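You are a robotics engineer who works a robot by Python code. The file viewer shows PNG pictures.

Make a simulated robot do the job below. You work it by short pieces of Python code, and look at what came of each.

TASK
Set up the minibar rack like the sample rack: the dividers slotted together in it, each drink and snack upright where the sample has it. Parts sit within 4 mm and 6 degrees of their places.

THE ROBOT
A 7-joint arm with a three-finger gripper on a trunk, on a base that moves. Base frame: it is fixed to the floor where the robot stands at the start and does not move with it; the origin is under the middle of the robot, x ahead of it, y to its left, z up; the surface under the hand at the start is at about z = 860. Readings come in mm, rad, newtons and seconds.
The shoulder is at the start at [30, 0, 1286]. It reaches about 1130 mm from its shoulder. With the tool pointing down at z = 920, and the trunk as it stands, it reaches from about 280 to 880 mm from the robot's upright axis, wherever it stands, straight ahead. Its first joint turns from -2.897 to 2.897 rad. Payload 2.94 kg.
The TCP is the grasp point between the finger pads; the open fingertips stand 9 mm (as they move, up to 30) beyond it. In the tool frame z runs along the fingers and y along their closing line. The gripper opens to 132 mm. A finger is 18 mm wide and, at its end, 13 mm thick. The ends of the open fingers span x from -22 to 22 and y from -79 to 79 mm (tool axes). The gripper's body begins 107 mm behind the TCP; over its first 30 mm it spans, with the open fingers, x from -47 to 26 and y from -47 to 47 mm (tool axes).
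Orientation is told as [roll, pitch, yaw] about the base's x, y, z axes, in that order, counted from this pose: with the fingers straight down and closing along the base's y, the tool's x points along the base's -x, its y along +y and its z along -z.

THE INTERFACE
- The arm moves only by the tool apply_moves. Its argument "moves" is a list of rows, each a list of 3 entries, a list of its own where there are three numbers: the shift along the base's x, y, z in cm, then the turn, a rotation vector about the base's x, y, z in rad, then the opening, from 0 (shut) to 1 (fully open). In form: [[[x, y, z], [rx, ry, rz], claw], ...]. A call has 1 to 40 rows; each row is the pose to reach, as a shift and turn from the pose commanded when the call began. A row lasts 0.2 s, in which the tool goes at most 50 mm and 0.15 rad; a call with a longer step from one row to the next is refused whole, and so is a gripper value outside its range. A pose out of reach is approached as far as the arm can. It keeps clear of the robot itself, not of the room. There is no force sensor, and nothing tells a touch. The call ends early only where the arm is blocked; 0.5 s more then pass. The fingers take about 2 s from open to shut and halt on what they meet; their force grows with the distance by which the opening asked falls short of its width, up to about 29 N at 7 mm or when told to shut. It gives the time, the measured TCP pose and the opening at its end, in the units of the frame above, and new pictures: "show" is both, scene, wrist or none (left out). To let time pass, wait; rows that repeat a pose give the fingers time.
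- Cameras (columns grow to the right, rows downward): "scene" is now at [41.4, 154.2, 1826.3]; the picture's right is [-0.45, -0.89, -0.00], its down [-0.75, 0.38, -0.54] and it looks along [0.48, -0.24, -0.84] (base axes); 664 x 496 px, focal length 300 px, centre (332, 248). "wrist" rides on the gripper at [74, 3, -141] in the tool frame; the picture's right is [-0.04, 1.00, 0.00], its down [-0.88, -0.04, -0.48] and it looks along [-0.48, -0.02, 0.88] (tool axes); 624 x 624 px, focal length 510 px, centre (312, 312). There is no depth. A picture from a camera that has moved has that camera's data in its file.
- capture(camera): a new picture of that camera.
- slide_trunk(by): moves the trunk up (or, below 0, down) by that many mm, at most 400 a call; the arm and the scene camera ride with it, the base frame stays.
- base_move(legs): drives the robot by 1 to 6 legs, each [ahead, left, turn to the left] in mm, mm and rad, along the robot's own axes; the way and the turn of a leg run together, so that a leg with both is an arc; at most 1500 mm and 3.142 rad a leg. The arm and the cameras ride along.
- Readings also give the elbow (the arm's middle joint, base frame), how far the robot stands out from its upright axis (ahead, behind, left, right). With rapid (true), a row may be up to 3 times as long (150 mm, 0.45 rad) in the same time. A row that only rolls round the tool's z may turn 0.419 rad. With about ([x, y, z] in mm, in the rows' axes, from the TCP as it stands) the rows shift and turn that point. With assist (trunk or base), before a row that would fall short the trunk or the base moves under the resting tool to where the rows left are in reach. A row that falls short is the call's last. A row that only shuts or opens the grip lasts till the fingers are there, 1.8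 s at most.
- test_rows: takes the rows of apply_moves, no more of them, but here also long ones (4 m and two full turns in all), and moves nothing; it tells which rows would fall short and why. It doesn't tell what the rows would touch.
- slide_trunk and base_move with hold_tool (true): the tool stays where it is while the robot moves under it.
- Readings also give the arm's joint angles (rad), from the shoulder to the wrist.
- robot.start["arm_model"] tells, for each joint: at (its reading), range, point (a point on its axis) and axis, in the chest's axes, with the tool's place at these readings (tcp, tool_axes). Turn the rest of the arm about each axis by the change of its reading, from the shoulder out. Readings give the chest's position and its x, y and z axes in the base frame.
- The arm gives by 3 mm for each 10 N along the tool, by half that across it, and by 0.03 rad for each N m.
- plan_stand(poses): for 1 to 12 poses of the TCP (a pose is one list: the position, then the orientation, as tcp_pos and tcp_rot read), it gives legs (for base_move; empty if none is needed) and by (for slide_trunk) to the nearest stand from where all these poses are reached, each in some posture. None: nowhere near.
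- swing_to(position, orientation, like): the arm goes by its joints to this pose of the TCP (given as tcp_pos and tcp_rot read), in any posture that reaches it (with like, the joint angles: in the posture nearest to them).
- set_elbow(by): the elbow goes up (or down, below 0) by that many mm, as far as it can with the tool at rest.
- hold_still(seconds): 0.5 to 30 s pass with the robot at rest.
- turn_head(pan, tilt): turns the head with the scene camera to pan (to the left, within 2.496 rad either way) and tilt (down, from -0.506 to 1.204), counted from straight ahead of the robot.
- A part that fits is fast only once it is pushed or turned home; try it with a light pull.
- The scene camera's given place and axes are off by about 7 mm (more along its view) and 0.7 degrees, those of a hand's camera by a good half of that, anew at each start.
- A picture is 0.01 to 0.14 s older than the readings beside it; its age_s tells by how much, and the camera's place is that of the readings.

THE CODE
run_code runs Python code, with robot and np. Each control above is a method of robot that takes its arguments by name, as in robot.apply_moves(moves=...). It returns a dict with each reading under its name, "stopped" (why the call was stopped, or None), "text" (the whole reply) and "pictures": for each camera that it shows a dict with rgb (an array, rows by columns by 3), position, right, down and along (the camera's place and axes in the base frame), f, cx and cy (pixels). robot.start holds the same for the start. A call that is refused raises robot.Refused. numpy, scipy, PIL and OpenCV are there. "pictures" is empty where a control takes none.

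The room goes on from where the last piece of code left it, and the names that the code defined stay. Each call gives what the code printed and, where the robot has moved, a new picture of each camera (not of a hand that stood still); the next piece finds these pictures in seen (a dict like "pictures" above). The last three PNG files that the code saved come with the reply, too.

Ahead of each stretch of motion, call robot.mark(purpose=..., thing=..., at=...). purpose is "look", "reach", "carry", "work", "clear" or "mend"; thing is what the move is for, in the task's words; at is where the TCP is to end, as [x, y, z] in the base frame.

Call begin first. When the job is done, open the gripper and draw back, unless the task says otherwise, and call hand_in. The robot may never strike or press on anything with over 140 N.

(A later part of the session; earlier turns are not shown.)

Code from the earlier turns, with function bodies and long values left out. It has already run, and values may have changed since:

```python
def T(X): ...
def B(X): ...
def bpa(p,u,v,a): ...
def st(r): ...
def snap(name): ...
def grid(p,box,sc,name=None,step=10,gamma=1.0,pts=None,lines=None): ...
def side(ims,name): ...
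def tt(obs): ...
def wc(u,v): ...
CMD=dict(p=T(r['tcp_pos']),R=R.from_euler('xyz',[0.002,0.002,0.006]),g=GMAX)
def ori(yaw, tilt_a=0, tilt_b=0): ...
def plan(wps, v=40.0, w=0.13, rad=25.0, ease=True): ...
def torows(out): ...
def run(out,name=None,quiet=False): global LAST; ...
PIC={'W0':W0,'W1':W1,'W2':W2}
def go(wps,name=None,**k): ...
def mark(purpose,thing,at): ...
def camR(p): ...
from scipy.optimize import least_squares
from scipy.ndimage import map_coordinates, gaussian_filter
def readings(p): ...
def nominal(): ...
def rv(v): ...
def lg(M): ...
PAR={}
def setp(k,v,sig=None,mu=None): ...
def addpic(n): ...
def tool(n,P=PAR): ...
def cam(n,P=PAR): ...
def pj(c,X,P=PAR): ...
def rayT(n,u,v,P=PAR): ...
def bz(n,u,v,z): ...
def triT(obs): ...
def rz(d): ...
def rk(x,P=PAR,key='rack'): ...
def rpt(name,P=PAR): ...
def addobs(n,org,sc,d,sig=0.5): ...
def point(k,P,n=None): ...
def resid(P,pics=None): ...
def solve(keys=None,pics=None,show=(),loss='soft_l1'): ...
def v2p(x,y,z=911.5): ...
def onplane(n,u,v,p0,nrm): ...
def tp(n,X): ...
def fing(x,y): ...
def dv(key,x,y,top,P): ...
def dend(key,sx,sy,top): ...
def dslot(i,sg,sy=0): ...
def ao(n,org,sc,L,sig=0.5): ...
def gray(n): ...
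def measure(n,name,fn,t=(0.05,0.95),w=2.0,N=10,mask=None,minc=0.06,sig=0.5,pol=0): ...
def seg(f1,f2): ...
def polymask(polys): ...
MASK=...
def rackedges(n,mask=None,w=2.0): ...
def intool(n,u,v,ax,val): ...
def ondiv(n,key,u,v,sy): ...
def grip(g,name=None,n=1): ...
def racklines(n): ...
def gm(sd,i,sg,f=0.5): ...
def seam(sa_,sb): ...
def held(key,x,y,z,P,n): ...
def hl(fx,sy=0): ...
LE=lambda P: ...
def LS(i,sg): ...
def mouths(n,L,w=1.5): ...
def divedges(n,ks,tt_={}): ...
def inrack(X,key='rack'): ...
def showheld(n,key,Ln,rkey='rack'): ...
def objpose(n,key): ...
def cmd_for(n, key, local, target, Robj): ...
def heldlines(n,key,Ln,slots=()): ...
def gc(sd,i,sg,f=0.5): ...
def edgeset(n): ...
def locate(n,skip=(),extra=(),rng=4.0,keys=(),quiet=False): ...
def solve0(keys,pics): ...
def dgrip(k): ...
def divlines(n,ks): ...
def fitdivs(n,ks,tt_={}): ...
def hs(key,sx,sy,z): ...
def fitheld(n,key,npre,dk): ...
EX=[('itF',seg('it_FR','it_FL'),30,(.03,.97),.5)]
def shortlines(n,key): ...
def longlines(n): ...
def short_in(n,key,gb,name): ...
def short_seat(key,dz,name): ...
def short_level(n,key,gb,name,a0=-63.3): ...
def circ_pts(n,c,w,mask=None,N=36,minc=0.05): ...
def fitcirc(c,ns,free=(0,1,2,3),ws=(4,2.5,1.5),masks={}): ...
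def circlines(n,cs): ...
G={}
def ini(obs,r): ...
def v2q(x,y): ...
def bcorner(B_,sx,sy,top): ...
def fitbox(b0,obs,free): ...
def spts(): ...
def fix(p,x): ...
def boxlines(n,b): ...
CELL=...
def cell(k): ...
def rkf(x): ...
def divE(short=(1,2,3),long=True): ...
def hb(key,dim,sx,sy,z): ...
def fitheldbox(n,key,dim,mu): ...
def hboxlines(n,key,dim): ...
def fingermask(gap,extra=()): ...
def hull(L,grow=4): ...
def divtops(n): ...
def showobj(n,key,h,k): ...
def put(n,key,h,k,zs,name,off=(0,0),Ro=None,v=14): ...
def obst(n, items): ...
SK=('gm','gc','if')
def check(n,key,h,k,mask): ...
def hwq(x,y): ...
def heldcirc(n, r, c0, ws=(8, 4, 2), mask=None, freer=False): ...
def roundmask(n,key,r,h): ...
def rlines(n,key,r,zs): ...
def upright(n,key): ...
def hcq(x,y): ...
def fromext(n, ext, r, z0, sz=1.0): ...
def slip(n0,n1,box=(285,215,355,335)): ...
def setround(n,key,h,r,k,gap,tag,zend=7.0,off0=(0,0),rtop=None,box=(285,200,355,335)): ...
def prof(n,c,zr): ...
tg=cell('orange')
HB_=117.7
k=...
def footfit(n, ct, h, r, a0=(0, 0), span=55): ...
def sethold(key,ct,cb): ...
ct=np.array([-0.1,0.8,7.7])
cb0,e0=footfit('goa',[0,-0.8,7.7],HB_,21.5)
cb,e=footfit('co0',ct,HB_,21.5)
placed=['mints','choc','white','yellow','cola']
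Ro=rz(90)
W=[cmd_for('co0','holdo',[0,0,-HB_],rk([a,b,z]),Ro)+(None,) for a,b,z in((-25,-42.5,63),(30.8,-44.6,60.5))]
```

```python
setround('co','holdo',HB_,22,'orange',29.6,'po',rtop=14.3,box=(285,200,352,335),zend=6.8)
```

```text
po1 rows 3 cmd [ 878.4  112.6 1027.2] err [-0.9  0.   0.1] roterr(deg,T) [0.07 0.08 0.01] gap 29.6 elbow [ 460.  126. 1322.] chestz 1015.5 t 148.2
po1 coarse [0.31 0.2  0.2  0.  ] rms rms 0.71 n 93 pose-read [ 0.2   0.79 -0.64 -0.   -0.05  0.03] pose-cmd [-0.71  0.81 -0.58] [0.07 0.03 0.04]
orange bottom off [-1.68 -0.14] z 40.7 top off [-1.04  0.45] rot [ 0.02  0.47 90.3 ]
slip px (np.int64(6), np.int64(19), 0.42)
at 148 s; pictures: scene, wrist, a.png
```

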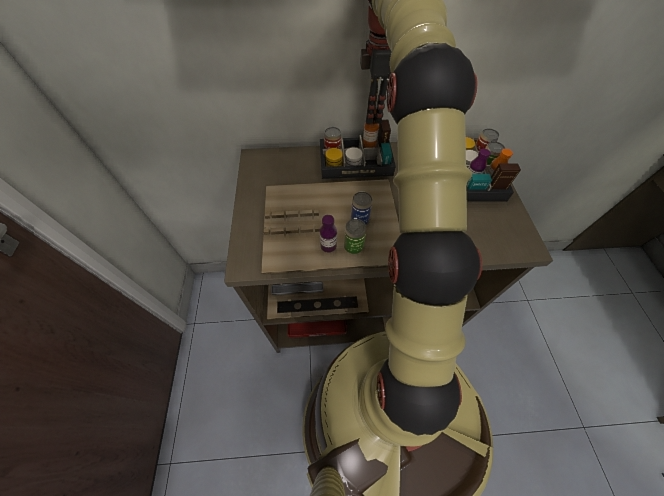

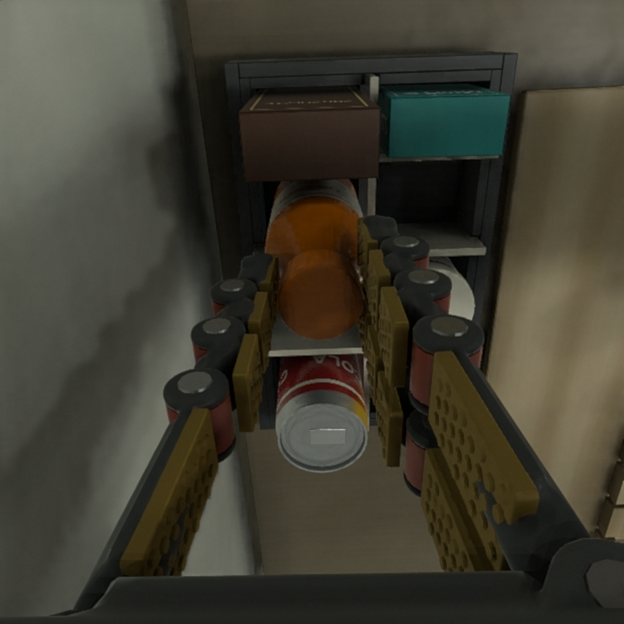

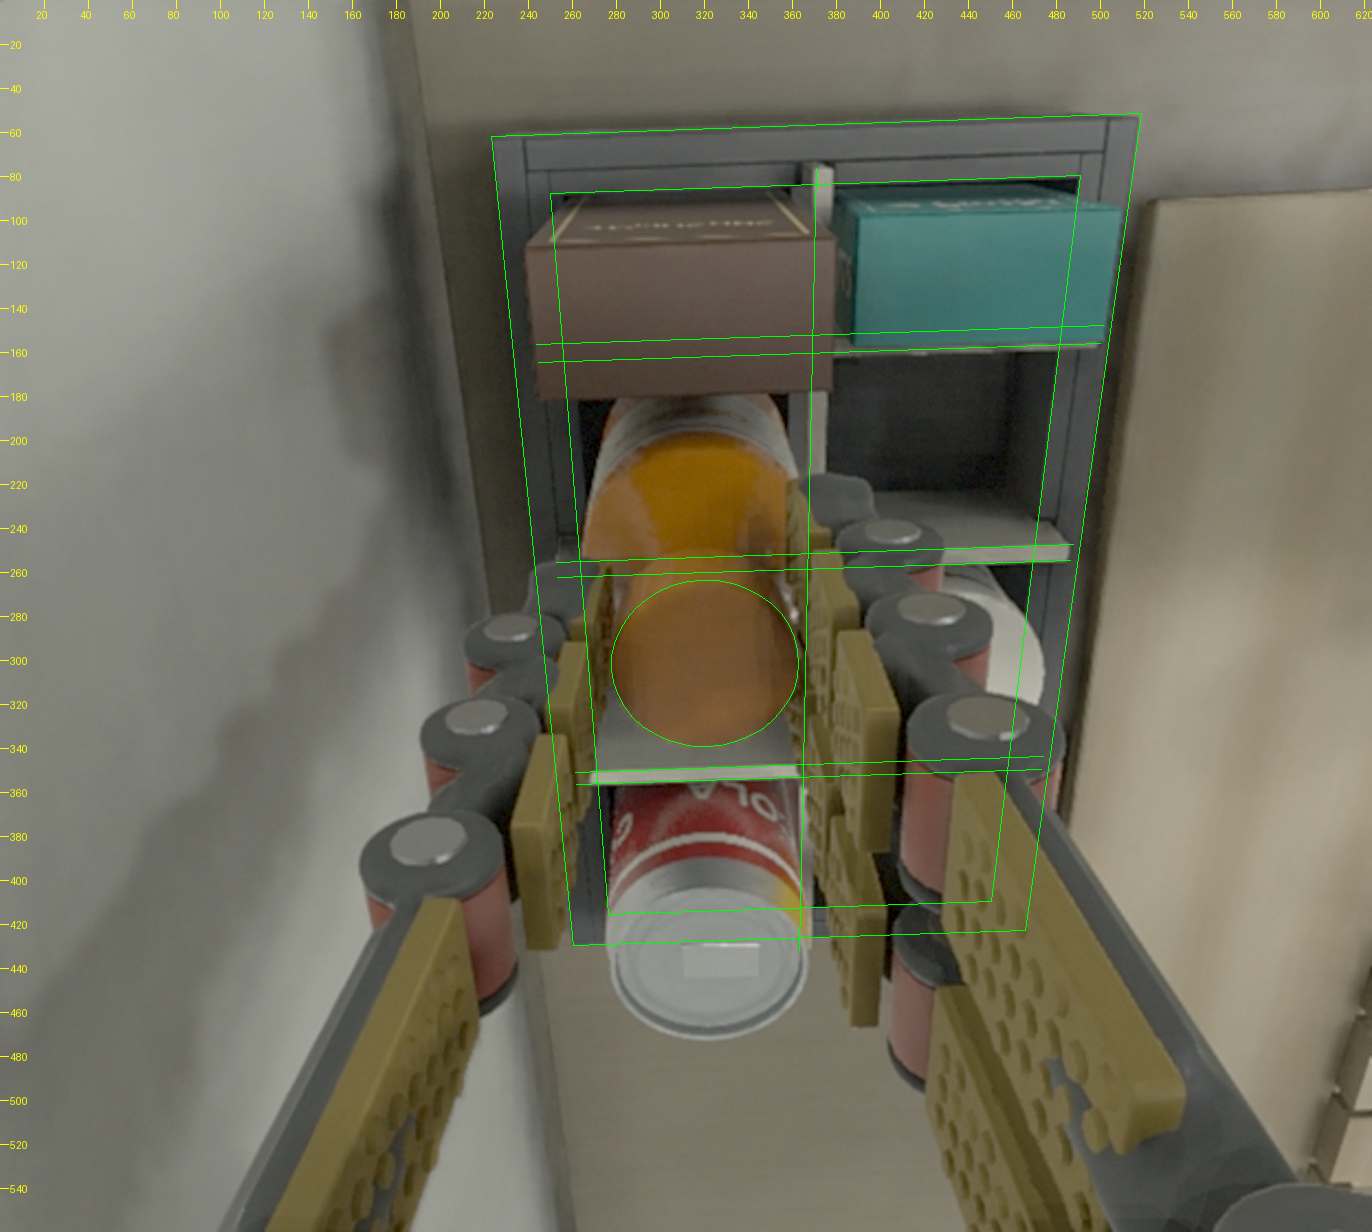

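```python
put('po1','holdo',HB_,'orange',[36,6.8],'po2',off=(-0.4,0),Ro=rz(90))
off,z=check('po2','holdo',HB_,'orange',fingermask(29.6,[roundmask('po2','holdo',22,HB_)]+obst('po2',placed)))
grid(PIC['po2'],(160,20,600,520),2.4,'a.png',gamma=.55,step=20,lines=racklines('po2')[:2]+divtops('po2')+rlines('po2','holdo',14.3,[0]))
```

```text
po2 rows 4 cmd [879.  112.1 993.4] err [-2.   0.1 -0.2] roterr(deg,T) [0.36 0.05 0.01] gap 29.6 elbow [ 462.  130. 1320.] chestz 1015.5 t 149.3
po2 coarse [ 0.35  0.8  -0.7  -1.5 ] rms rms 0.69 n 97 pose-read [ 1.02 -0.37 -0.69 -0.12 -0.09  0.04] pose-cmd [-0.97 -0.26 -0.85] [ 0.24 -0.05  0.05]
orange bottom off [-0.5  -0.71] z 6.5 top off [-0.64 -1.06] rot [ 0.08 -0.19 90.31]
at 149 s; pictures: scene, wrist, a.png
```

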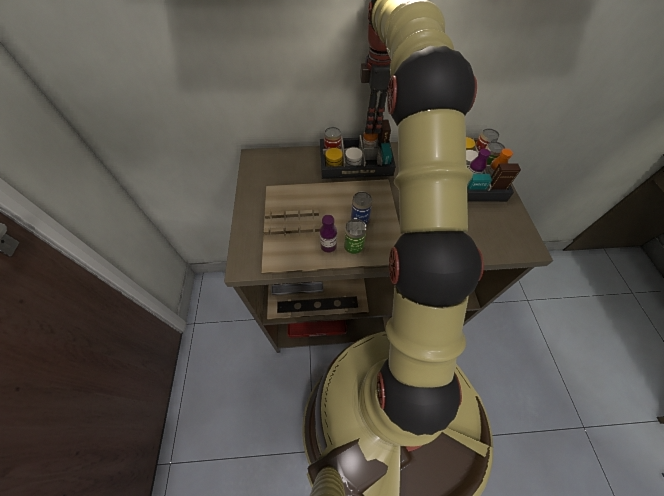

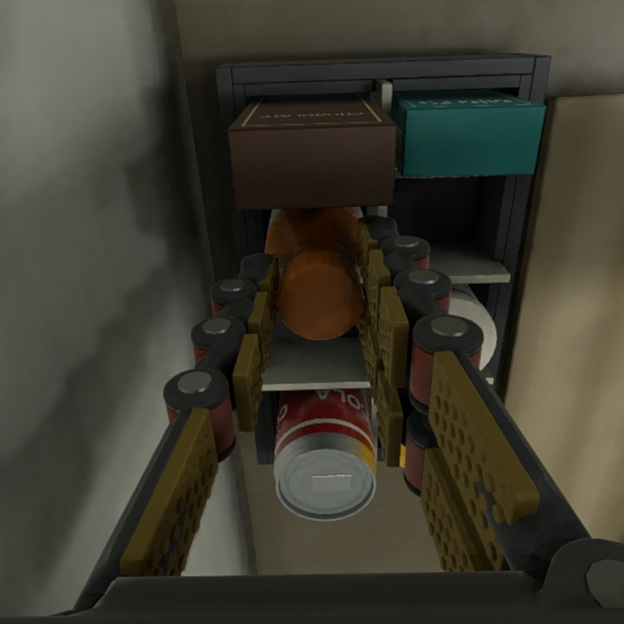

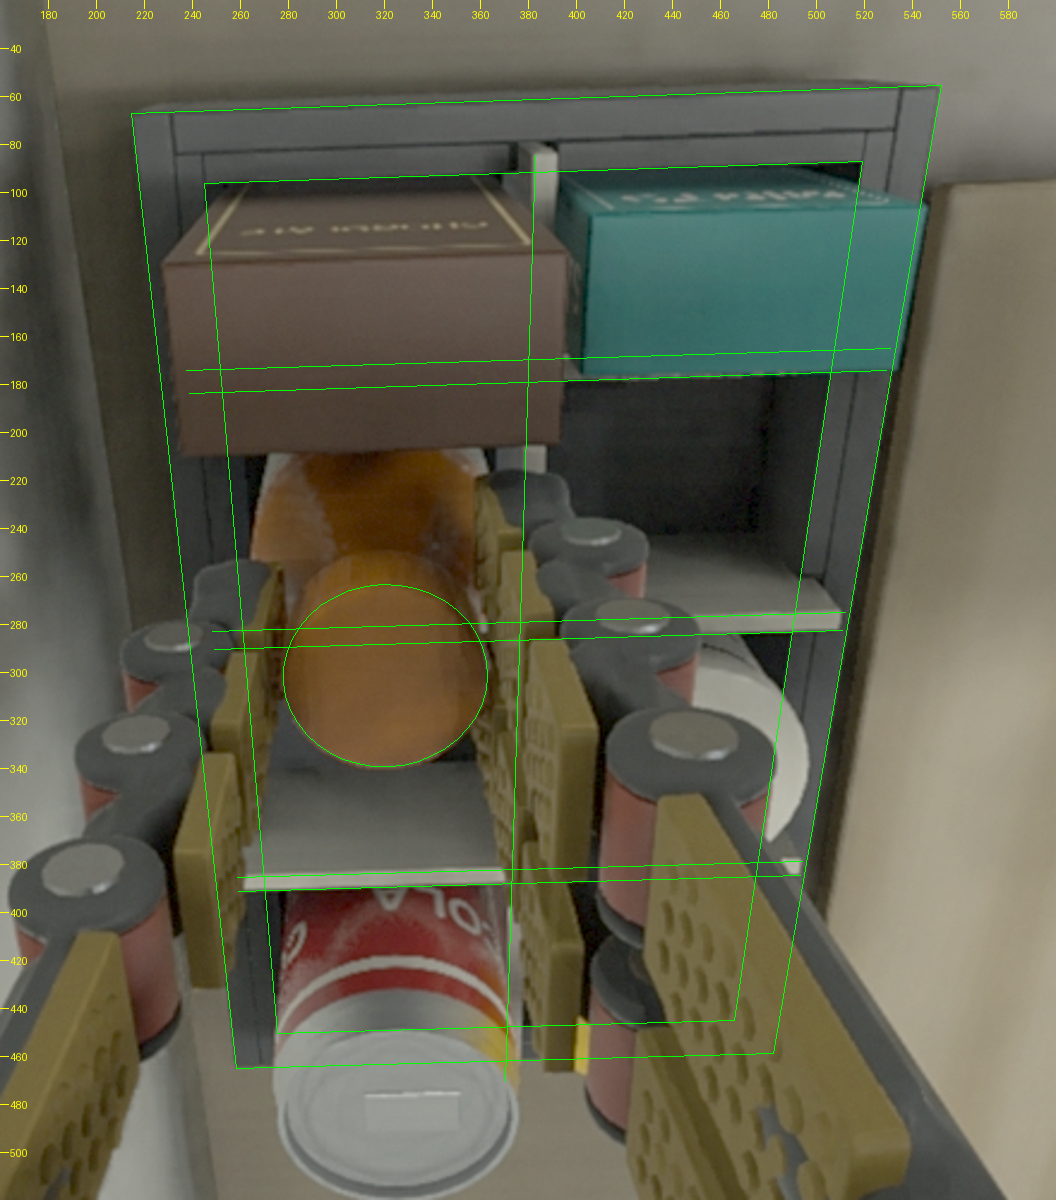

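```python
mark('clear','orange bottle',[879,112,1045])
grip(44)
p_=G['purple'][0]
mark('reach','berry bottle',[p_[0],p_[1],992])
go([([879,112.3,1046],None,None),([p_[0]+30,p_[1]-12,1054],ori(90),46),([p_[0]+1,p_[1]-1,1036],ori(90),46)],'hp',rad=16)
addpic('hp'); solve0(['pose_hp'],['hp'])
c,e,k=fitcirc([p_[0],p_[1],983.7,14.3],['hp'],free=(0,1),ws=(8,4,2)); print('purple',np.round(c,1),e,k,'tool',np.round(tool('hp')[0],1))
grid(PIC['hp'],(180,0,460,360),3,'a.png',gamma=0.8,lines=circlines('hp',[c,[c[0],c[1],867,21.5],G['green'][0]]),step=20)
```

```text
rows 1 cmd [879.  112.1 993.4] err [ 0.1 -1.2 -1.4] roterr(deg,T) [0.36 0.05 0.01] gap 43.5 elbow [ 464.  128. 1320.] chestz 1015.5 t 150.3
hp rows 13 cmd [ 523.3  264.6 1036. ] err [0.7 0.8 1.9] roterr(deg,T) [ 0.06  0.11 -0.21] gap 45.3 elbow [ 148.  140. 1447.] chestz 1016.6 t 154.2
purple [521.1 265.5 983.7  14.3] 0.21 35 tool [ 524.1  265.5 1038.3]
at 154 s; pictures: scene, wrist, a.png
```

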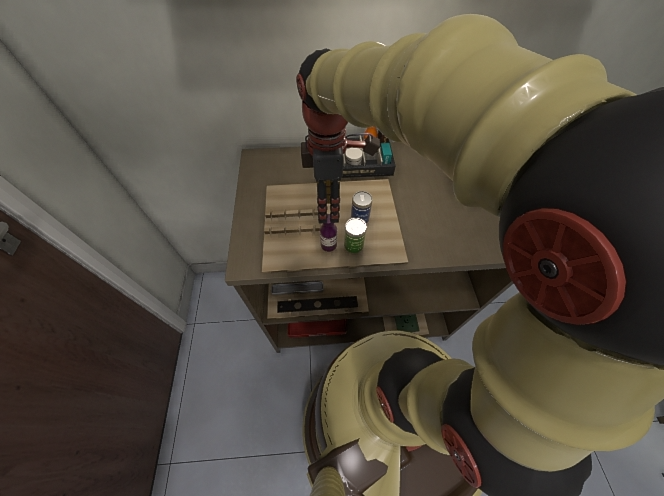

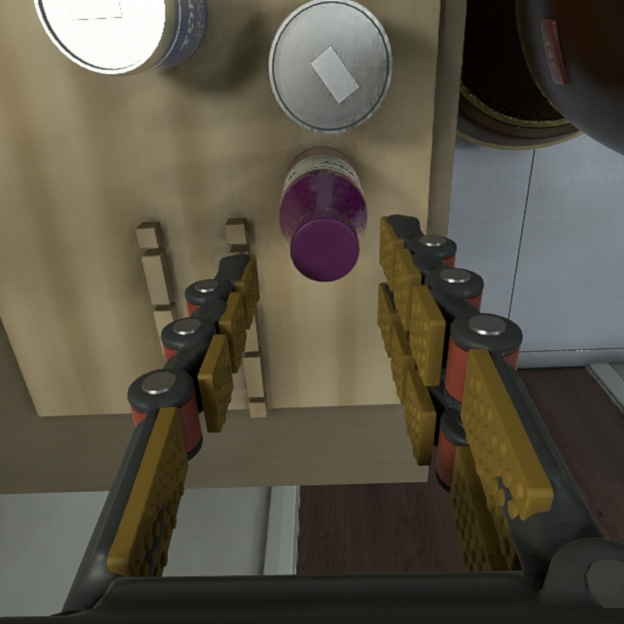

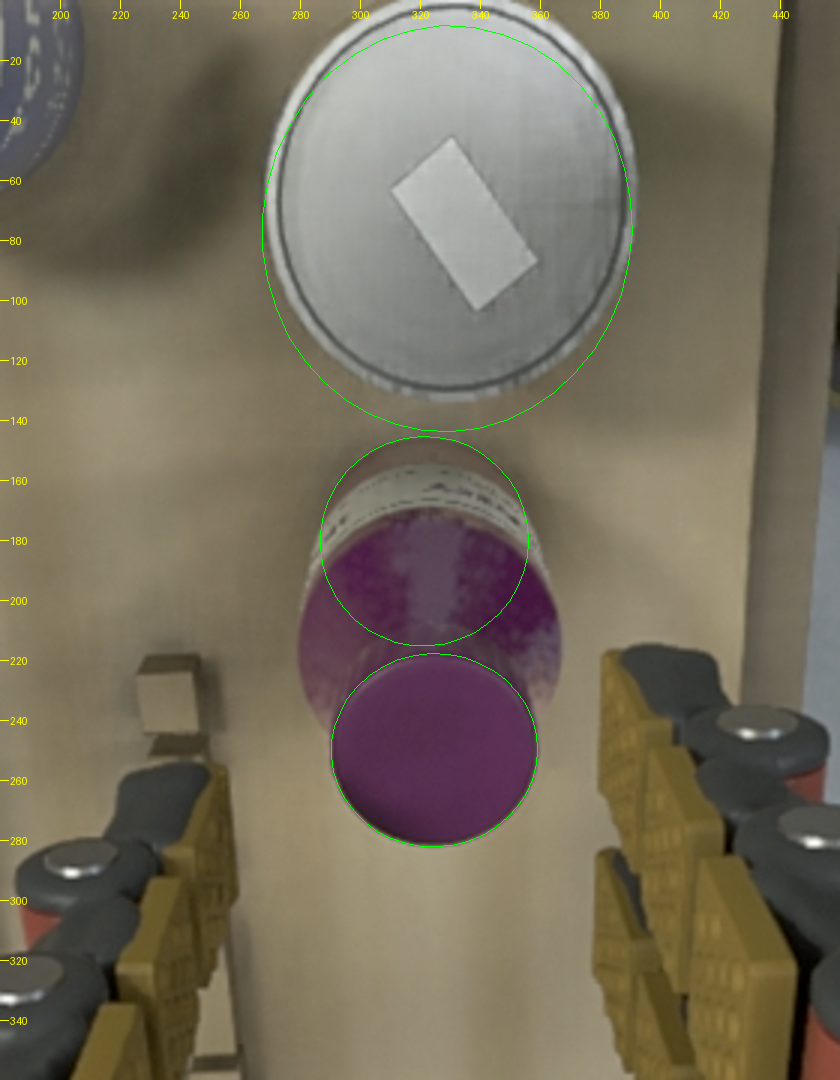

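```python
tabs=[bz('hp',180+x/3,y/3,951) for x,y in((390,190),(452,137),(538,260),(477,312))]; gc_=np.mean(tabs,0)
d_=tabs[2]+tabs[3]-tabs[0]-tabs[1]; TABG=np.degrees(np.arctan2(d_[1],d_[0])); print('green tab',gc_,TABG, triT([('hp',180+464.2/3,224.7/3),('hw',*hwq(1241,475.5))]))
go([([521.6,264.9,992],90,42)],'gpa',v=25)
cw,ctp,e,k=heldcirc('gpa',14.3,[0,0,8]); print('cap in tool',np.round(ctp,1),e,k)
assert abs(ctp[0])<3.5 and abs(ctp[1])<4
grip(20,'gpb')
tg=cell('purple'); print(tg)
mark('carry','berry bottle',[tg[0],tg[1],994])
go([([523,267,1050],None,None),([665,258,1050],None,None),([745,117,1050],None,None)],'cp0',rad=40)
addpic('gpb'); addpic('cp0'); solve0(['pose_cp0'],['cp0'])
cw,ct,e,k=heldcirc('gpb',14.3,[0,0,8]); print('cap in tool',np.round(ct,1),e,k)
cw,ct2,e,k=heldcirc('cp0',14.3,ct,ws=(3,2)); print('cap in tool',np.round(ct2,1),e,k)
cb,e=footfit('cp0',ct,HB_,21.5); print('foot',cb,e); sethold('holdp',ct,cb)
placed=['mints','choc','white','yellow','cola','orange']
off,z=check('cp0','holdp',HB_,'purple',fingermask(29.6,[roundmask('cp0','holdp',22,HB_)]+obst('cp0',placed)))
grid(PIC['cp0'],(0,40,420,460),3,'a.png',gamma=.55,step=20,lines=racklines('cp0')[:2]+divtops('cp0')+rlines('cp0','holdp',14.3,[0])+rlines('cp0','holdp',21.5,[-HB_+1]))
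```

```text
green tab [514.516 201.075 951.   ] 126.3490377224725 (array([514.949, 200.404, 955.266]), [0.85, 0.96])
gpa rows 3 cmd [521.6 264.9 992. ] err [ 1.1 -0.1 -1.7] roterr(deg,T) [-0.06  0.23 -0.21] gap 41.9 elbow [ 166.  150. 1444.] chestz 1016.6 t 155.4
cap in tool [-1.2 -0.3  8.4] 0.1 35
gpb rows 1 cmd [521.6 264.9 992. ] err [ 1.1  0.1 -1.6] roterr(deg,T) [-0.17 -0.23 -0.15] gap 30.6 elbow [ 167.  147. 1441.] chestz 1016.6 t 156.6
[816.787 113.326 860.591]
cp0 rows 11 cmd [ 745.  117. 1050.] err [ 0.4  0.3 -0.8] roterr(deg,T) [-0.06 -0.23 -0.15] gap 30.6 elbow [ 331.  134. 1407.] chestz 1015.7 t 160.0
cap in tool [-0.9  0.4  8.7] 0.09 33
cap in tool [0.7 0.4 6.1] 0.07 30
foot [ -0.744   0.045 125.402] 0.15
holdp [-0.95  0.43  8.7   0.19  0.1   0.  ]
cp0 coarse [ 0.34 -0.1  -0.7   0.  ] rms rms 0.66 n 102 pose-read [-0.41 -0.35  0.01 -0.05 -0.02 -0.04] pose-cmd [ 0.02 -0.02 -0.79] [-0.11 -0.25 -0.19]
purple bottom off [-71.28   3.77] z 62.2 top off [-72.18   4.21] rot [-0.51 -0.18 90.11]
at 160 s; pictures: scene, wrist, a.png
```

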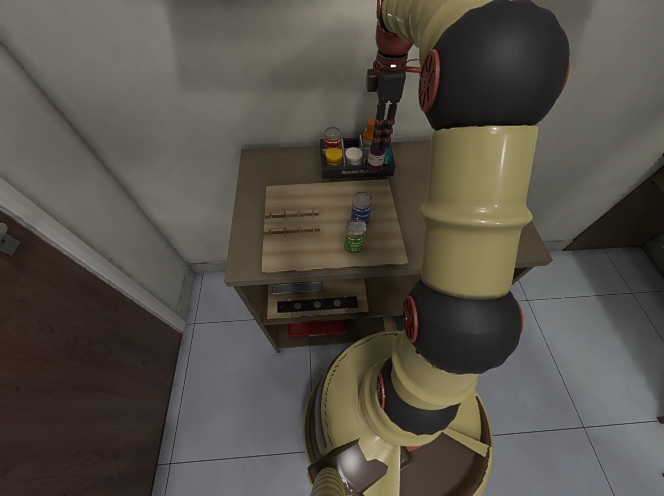

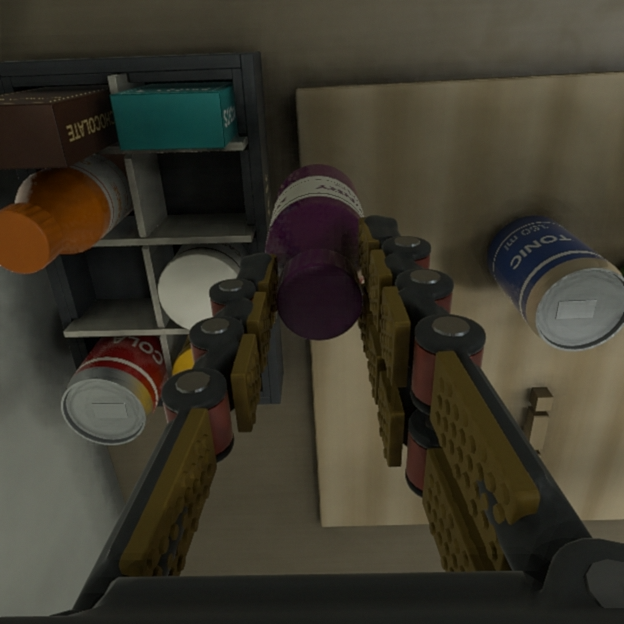

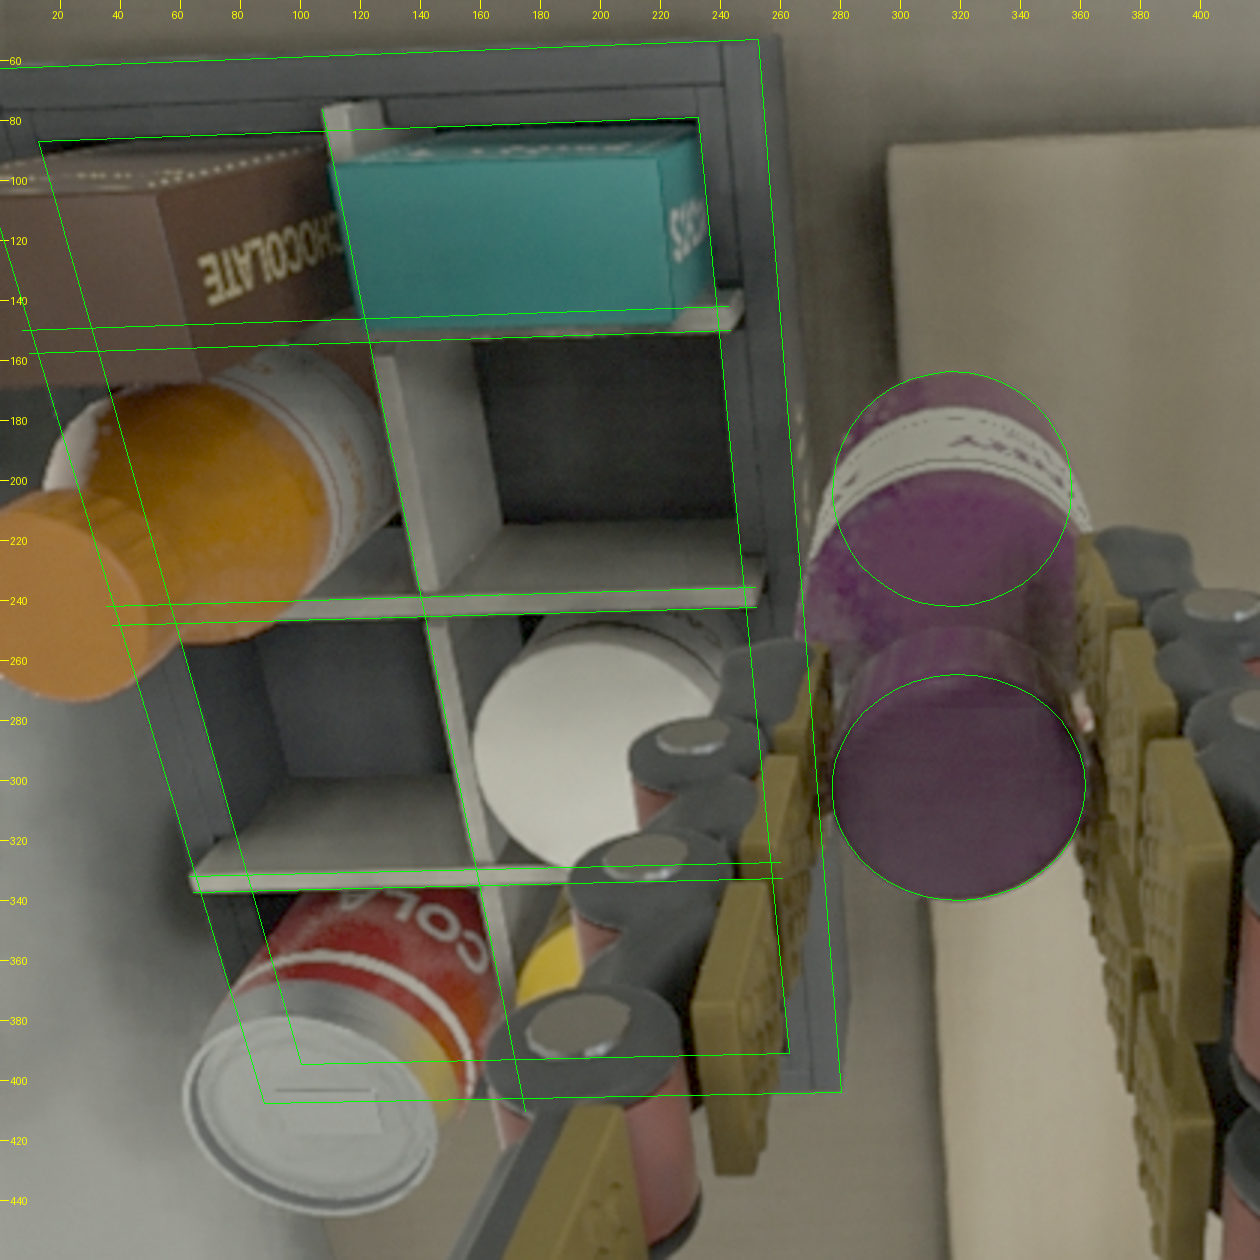

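```python
ct=np.array([-0.4,0.42,7.7]); cb,e=footfit('cp0',ct,HB_,21.5); sethold('holdp',ct,cb)
W=[cmd_for('cp0','holdp',[0,0,-HB_],rk([a,b,z]),rz(90))+(None,) for a,b,z in((-75,-43.6,62.5),(-30.3,-44.6,60))]
go(W,'cp',v=30); addpic('cp'); solve0(['pose_cp'],['cp'])
off,z=check('cp','holdp',HB_,'purple',fingermask(30.6,[roundmask('cp','holdp',22,HB_)]+obst('cp',placed)))
last='cp'
if np.abs(off).max()<3:
    put('cp','holdp',HB_,'purple',[57,41],'pp1',off=tuple(0.3*off),Ro=rz(90)); last='pp1'
    off,z=check('pp1','holdp',HB_,'purple',fingermask(30.6,[roundmask('pp1','holdp',22,HB_)]+obst('pp1',placed)))
grid(PIC[last],(40,20,480,480),2.7,'a.png',gamma=.55,step=20,lines=racklines(last)[:2]+divtops(last)+rlines(last,'holdp',14.3,[0])+rlines(last,'holdp',21.5,[-HB_+1]))
```

```text
holdp [-0.4   0.42  7.7   0.19 -0.07  0.  ]
cp rows 4 cmd [ 817.6  112.5 1046.8] err [-1.9  0.6  1.5] roterr(deg,T) [-0.1  -0.04  0.12] gap 30.6 elbow [ 401.  128. 1372.] chestz 1016.0 t 161.9
cp coarse [ 0.32  0.8  -0.4  -0.75] rms rms 0.66 n 98 pose-read [ 1.47  0.25 -1.08  0.03  0.    0.08] pose-cmd [-0.44  0.88  0.44] [-0.08 -0.04  0.2 ]
purple bottom off [-0.53  0.46] z 61.2 top off [-0.09  0.4 ] rot [ 0.19  0.14 90.7 ]
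pp1 rows 3 cmd [ 817.5  112.2 1026.5] err [-1.5 -0.3 -0.8] roterr(deg,T) [-0.01 -0.12  0.11] gap 30.6 elbow [ 404.  128. 1370.] chestz 1016.0 t 162.9
pp1 coarse [ 0.27  0.8  -3.7  -2.25] rms rms 0.75 n 88 pose-read [ 0.7  -1.91  0.19 -0.04 -0.03 -0.02] pose-cmd [-0.84 -2.22 -0.66] [-0.05 -0.15  0.09]
purple bottom off [-0.31 -2.9 ] z 39.9 top off [-0.53 -2.95] rot [-0.06 -0.11 90.19]
at 163 s; pictures: scene, wrist, a.png
```

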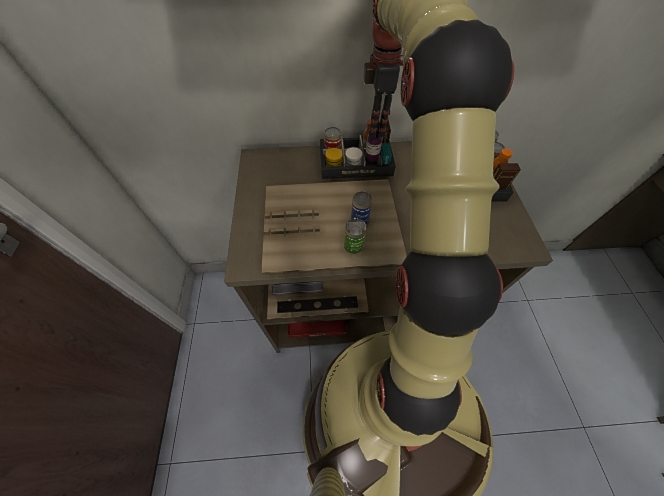

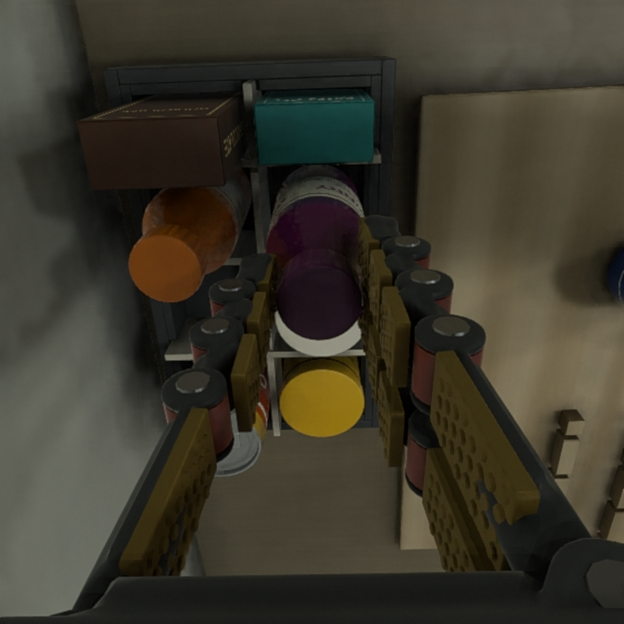

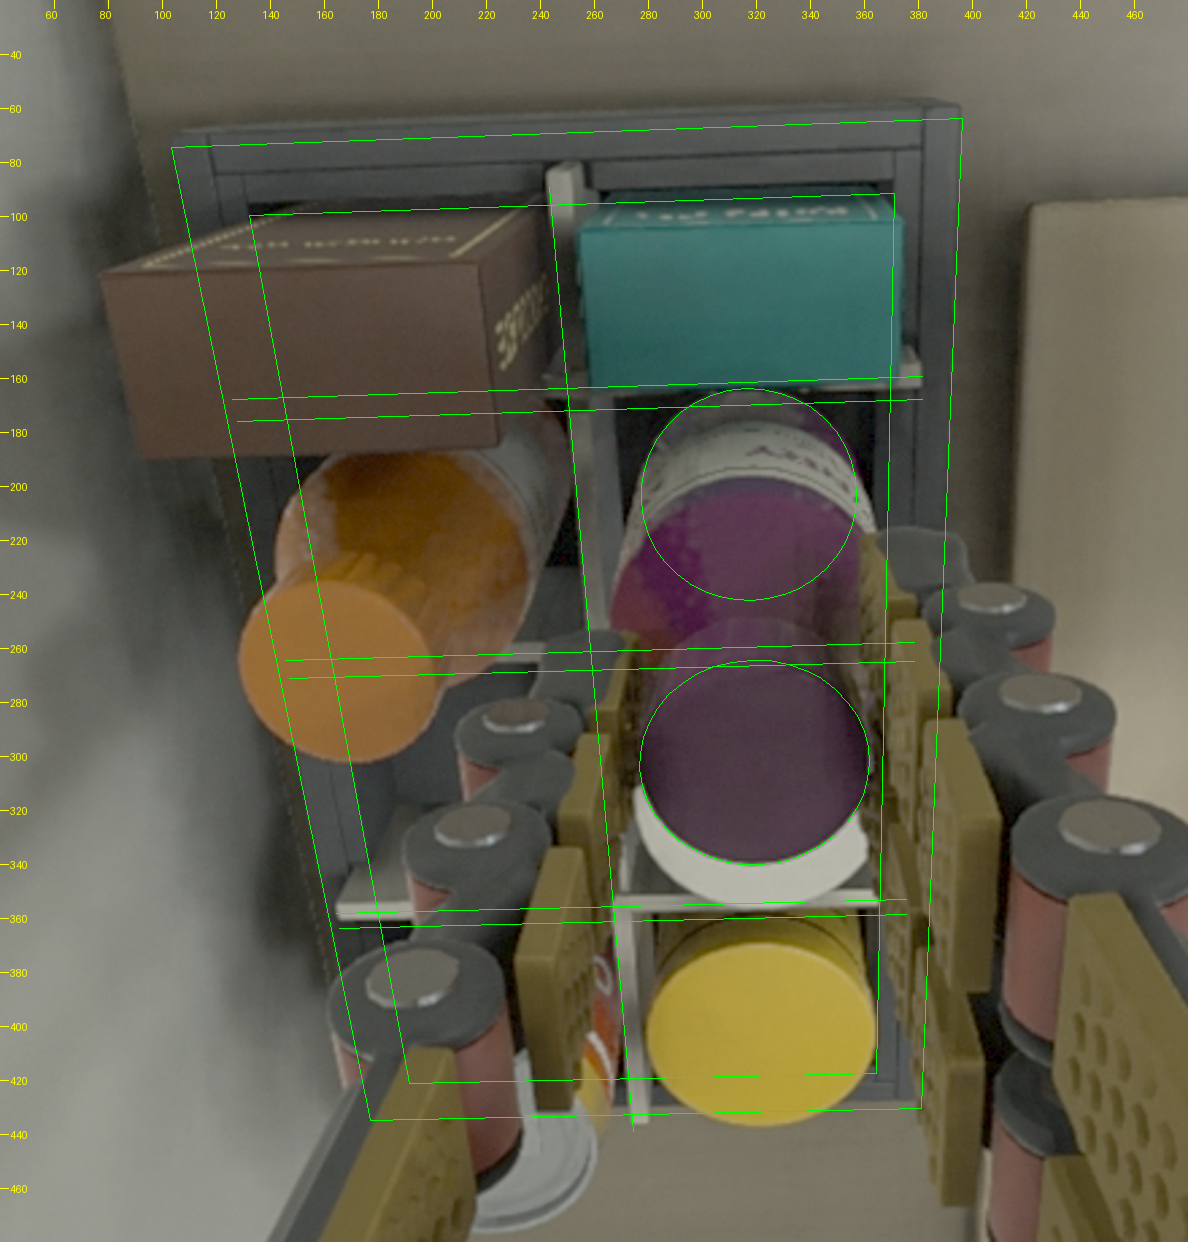

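```python
def check(n,key,h,k,mask,rng=2.1):
    MASK[n]=mask; locate(n,extra=EX+divE(),skip=SK,rng=rng); showobj(n,key,h,k)
    b=inrack(held(key,0,0,-h,PAR,n)); return b[:2]-CELL[k],b[2]
off,z=check('pp1','holdp',HB_,'purple',fingermask(30.6,[roundmask('pp1','holdp',22,HB_)]+obst('pp1',['mints','choc'])),rng=1.5)
last='pp1'
if np.abs(off).max()<1.8:
    put('pp1','holdp',HB_,'purple',[35,6.8],'pp2',Ro=rz(90)); last='pp2'
    off,z=check('pp2','holdp',HB_,'purple',fingermask(30.6,[roundmask('pp2','holdp',22,HB_)]+obst('pp2',['mints','choc'])))
grid(PIC[last],(20,20,480,520),2.5,'a.png',gamma=.55,step=20,lines=racklines(last)[:2]+divtops(last)+rlines(last,'holdp',14.3,[0]))
```

```text
pp1 coarse [ 0.23  0.3  -1.5   0.75] rms rms 0.64 n 113 pose-read [ 0.53  0.67  0.17 -0.02 -0.02  0.02] pose-cmd [-1.02  0.36 -0.68] [-0.03 -0.14  0.13]
purple bottom off [-0.51 -0.26] z 39.9 top off [-0.72 -0.37] rot [-0.04 -0.12 90.23]
pp2 rows 4 cmd [818.3 112.6 993.5] err [ 1.6  0.5 -0.2] roterr(deg,T) [ 0.04 -0.22  0.04] gap 30.6 elbow [ 409.  128. 1362.] chestz 1016.0 t 164.1
pp2 coarse [ 0.21 -0.6   0.   -1.5 ] rms rms 0.69 n 106 pose-read [-0.82  0.85 -0.83 -0.   -0.   -0.04] pose-cmd [ 0.75  1.32 -1.  ] [ 0.04 -0.22  0.  ]
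purple bottom off [1.95 1.11] z 6.5 top off [1.78 0.98] rot [-0.01 -0.12 90.18]
at 164 s; pictures: scene, wrist, a.png
```

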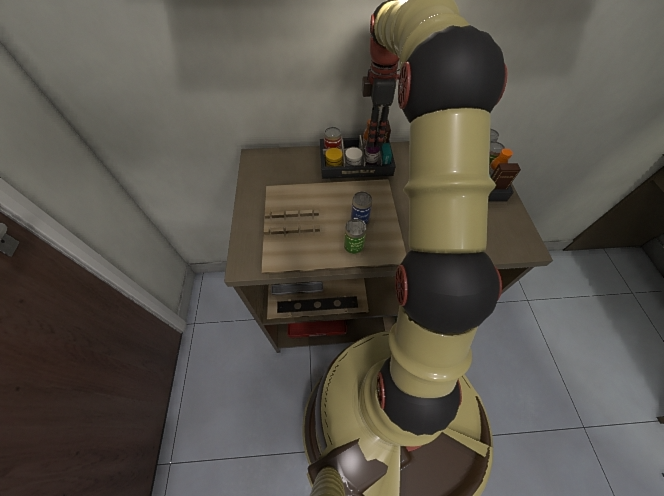

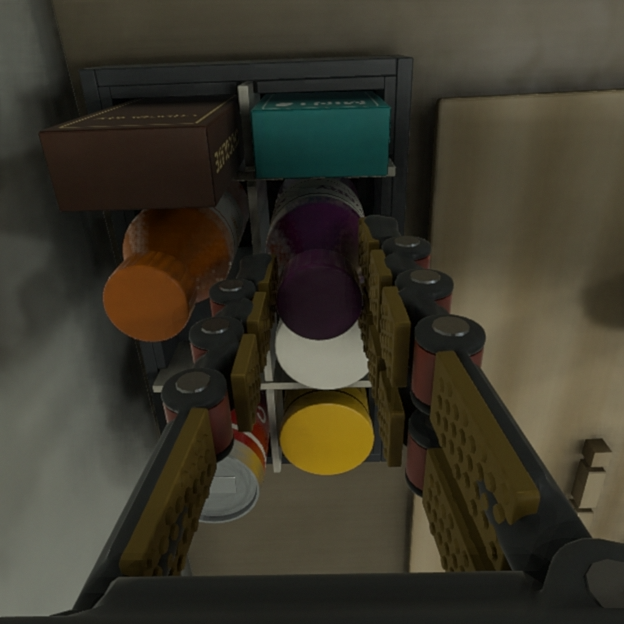

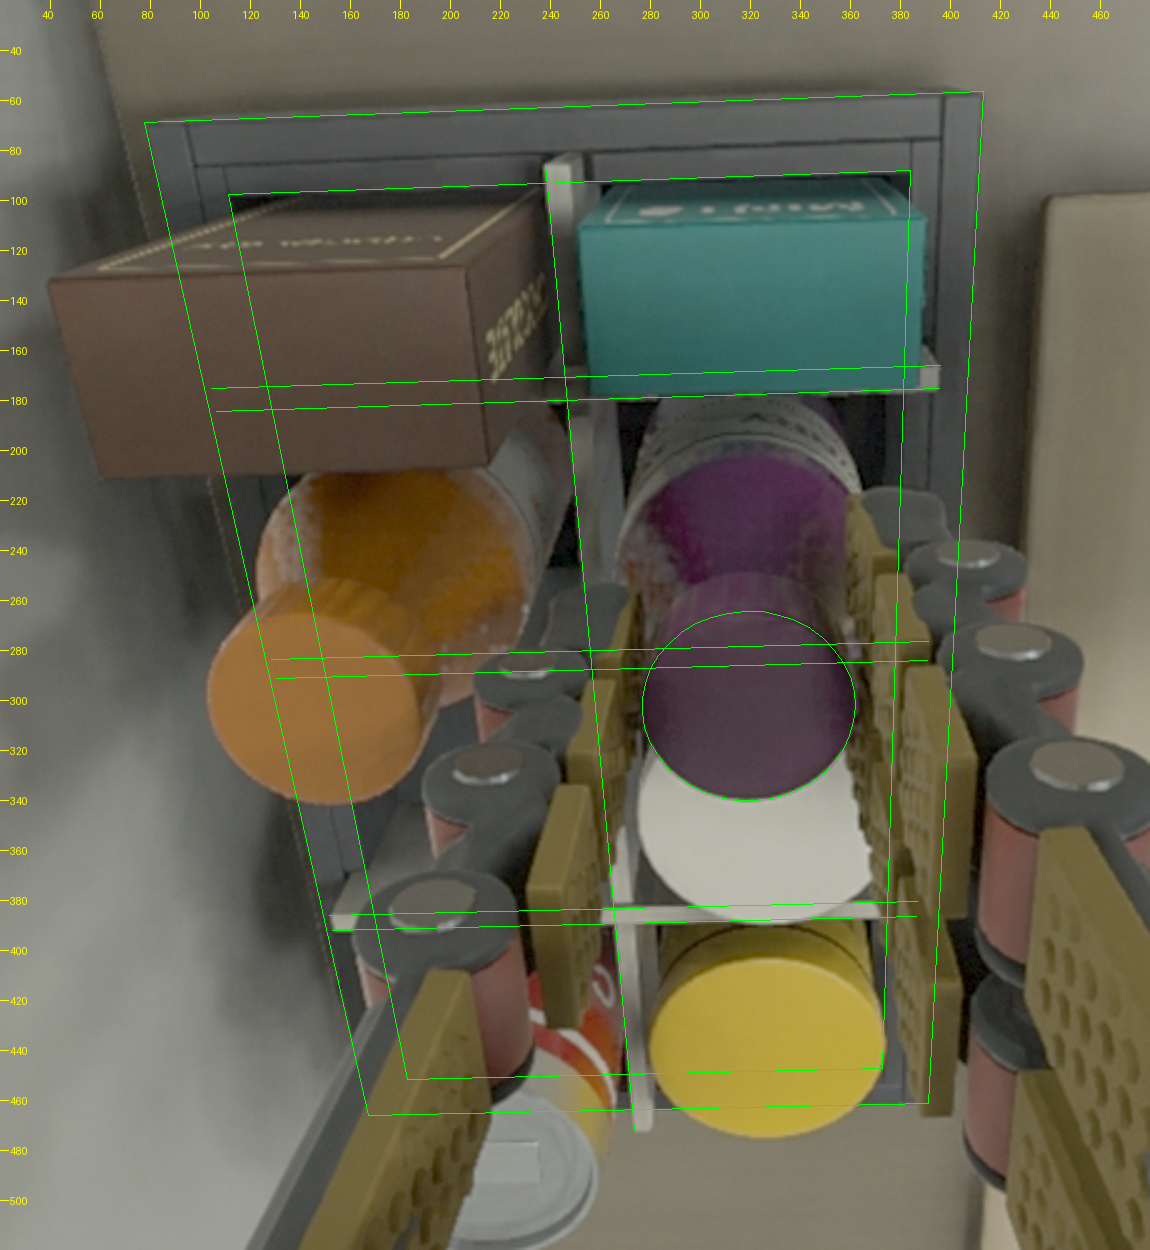

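```python
run([(CMD['p']+[-1.5,-0.8,0.6],CMD['R'],20)],'pp3'); addpic('pp3'); solve0(['pose_pp3'],['pp3'])
off,z=check('pp3','holdp',HB_,'purple',fingermask(30.6,[roundmask('pp3','holdp',22,HB_)]+obst('pp3',['mints','choc'])))
assert np.abs(off).max()<2.3
mark('clear','berry bottle',[817,112,1045])
grip(39)
g_=np.array([515.0,200.0,954.0,25.45]); YG=TABG-90
mark('reach','lemon soda can',[g_[0],g_[1],958])
go([(CMD['p']+[0,0,53],None,None),([g_[0]+25,g_[1]-6,1046],YG+4,70),([g_[0]+1,g_[1]-1,1004],YG,70)],'hg',rad=16)
addpic('hg'); solve0(['pose_hg'],['hg'])
print(np.round(tool('hg')[0],1))
grid(PIC['hg'],(180,110,470,400),3.5,'a.png',gamma=0.8,lines=circlines('hg',[g_]),step=20)
```

```text
pp3 rows 1 cmd [816.8 111.8 994.1] err [-0.9  0.3 -0.5] roterr(deg,T) [ 0.04 -0.22  0.04] gap 30.6 elbow [ 408.  129. 1365.] chestz 1016.0 t 164.6
pp3 coarse [ 0.23  0.   -0.3   0.  ] rms rms 0.72 n 108 pose-read [ 0.36  0.52 -0.13 -0.03 -0.03 -0.03] pose-cmd [-0.5   0.83 -0.6 ] [ 0.01 -0.25  0.01]
purple bottom off [-0.74 -0.26] z 7.5 top off [-0.97 -0.34] rot [-0.06 -0.11 90.18]
 rows 1 cmd [816.8 111.8 994.1] err [-0.5  0.7 -0.5] roterr(deg,T) [ 0.04 -0.1   0.04] gap 38.4 elbow [ 409.  129. 1363.] chestz 1016.0 t 165.6
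hg rows 11 cmd [ 516.  199. 1004.] err [-2.5  1.3 -2.3] roterr(deg,T) [-0.23  0.12  0.22] gap 69.4 elbow [ 139.  144. 1444.] chestz 1015.4 t 168.8
[ 513.6  200.7 1001.5]
at 169 s; pictures: scene, wrist, a.png
```

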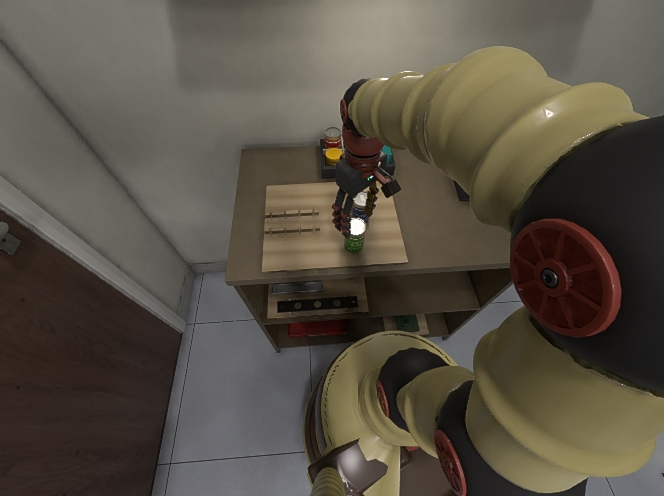

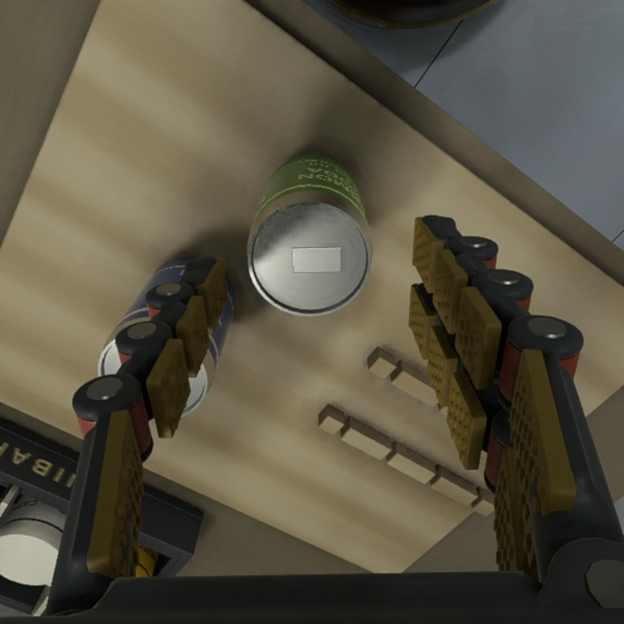

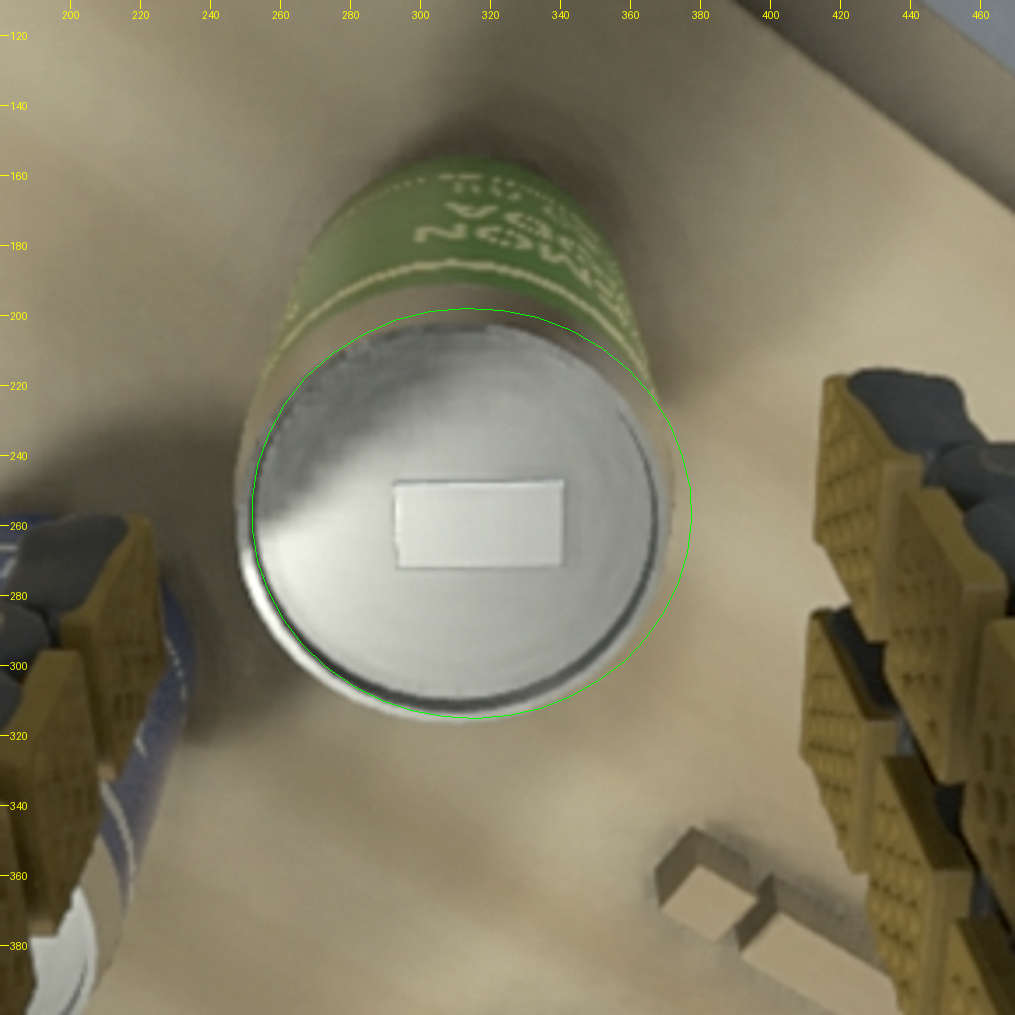

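```python
pts=np.array([bz('hg',u,v,951.3) for u,v in((247.5,259),(371.5,259),(309.5,202.5),(309.5,316))]); gc=pts.mean(0); print(gc,np.linalg.norm(pts[0]-pts[1])/2,np.linalg.norm(pts[2]-pts[3])/2)
go([([gc[0]+1.0,gc[1]-1.0,956],YG,65)],'gga',v=25)
grip(46,'ggb')
tg=cell('green'); print(tg)
mark('carry','lemon soda can',[tg[0],tg[1],958])
go([([gc[0]+2,gc[1]-1,1062],YG+6,None),([655,186,1060],72,None),([740,178,1036],90,None)],'cg0',rad=30)
for n in('ggb','cg0'): addpic(n); solve0(['pose_'+n],[n])
side([grid(PIC[n],(220,130,420,400),3.6,gamma=.7,step=20) for n in('ggb','cg0')],'a.png')
```

```text
[517.386 199.029 951.3  ] 25.461497291011487 25.10191091291898
gga rows 3 cmd [518.4 198.  956. ] err [-1.  -0.  -0.2] roterr(deg,T) [0.18 0.14 0.05] gap 64.9 elbow [ 161.  144. 1438.] chestz 1015.4 t 170.6
ggb rows 1 cmd [518.4 198.  956. ] err [-1.2  0.4 -0.9] roterr(deg,T) [ 0.16 -0.02  0.05] gap 52.0 elbow [ 161.  144. 1438.] chestz 1015.4 t 172.0
[878.086 169.502 860.591]
cg0 rows 11 cmd [ 740.  178. 1036.] err [ 0.7  2.9 -3.6] roterr(deg,T) [ 0.    0.   -0.15] gap 52.0 elbow [ 333.  151. 1408.] chestz 1015.9 t 175.3
at 175 s; pictures: scene, wrist, a.png
```

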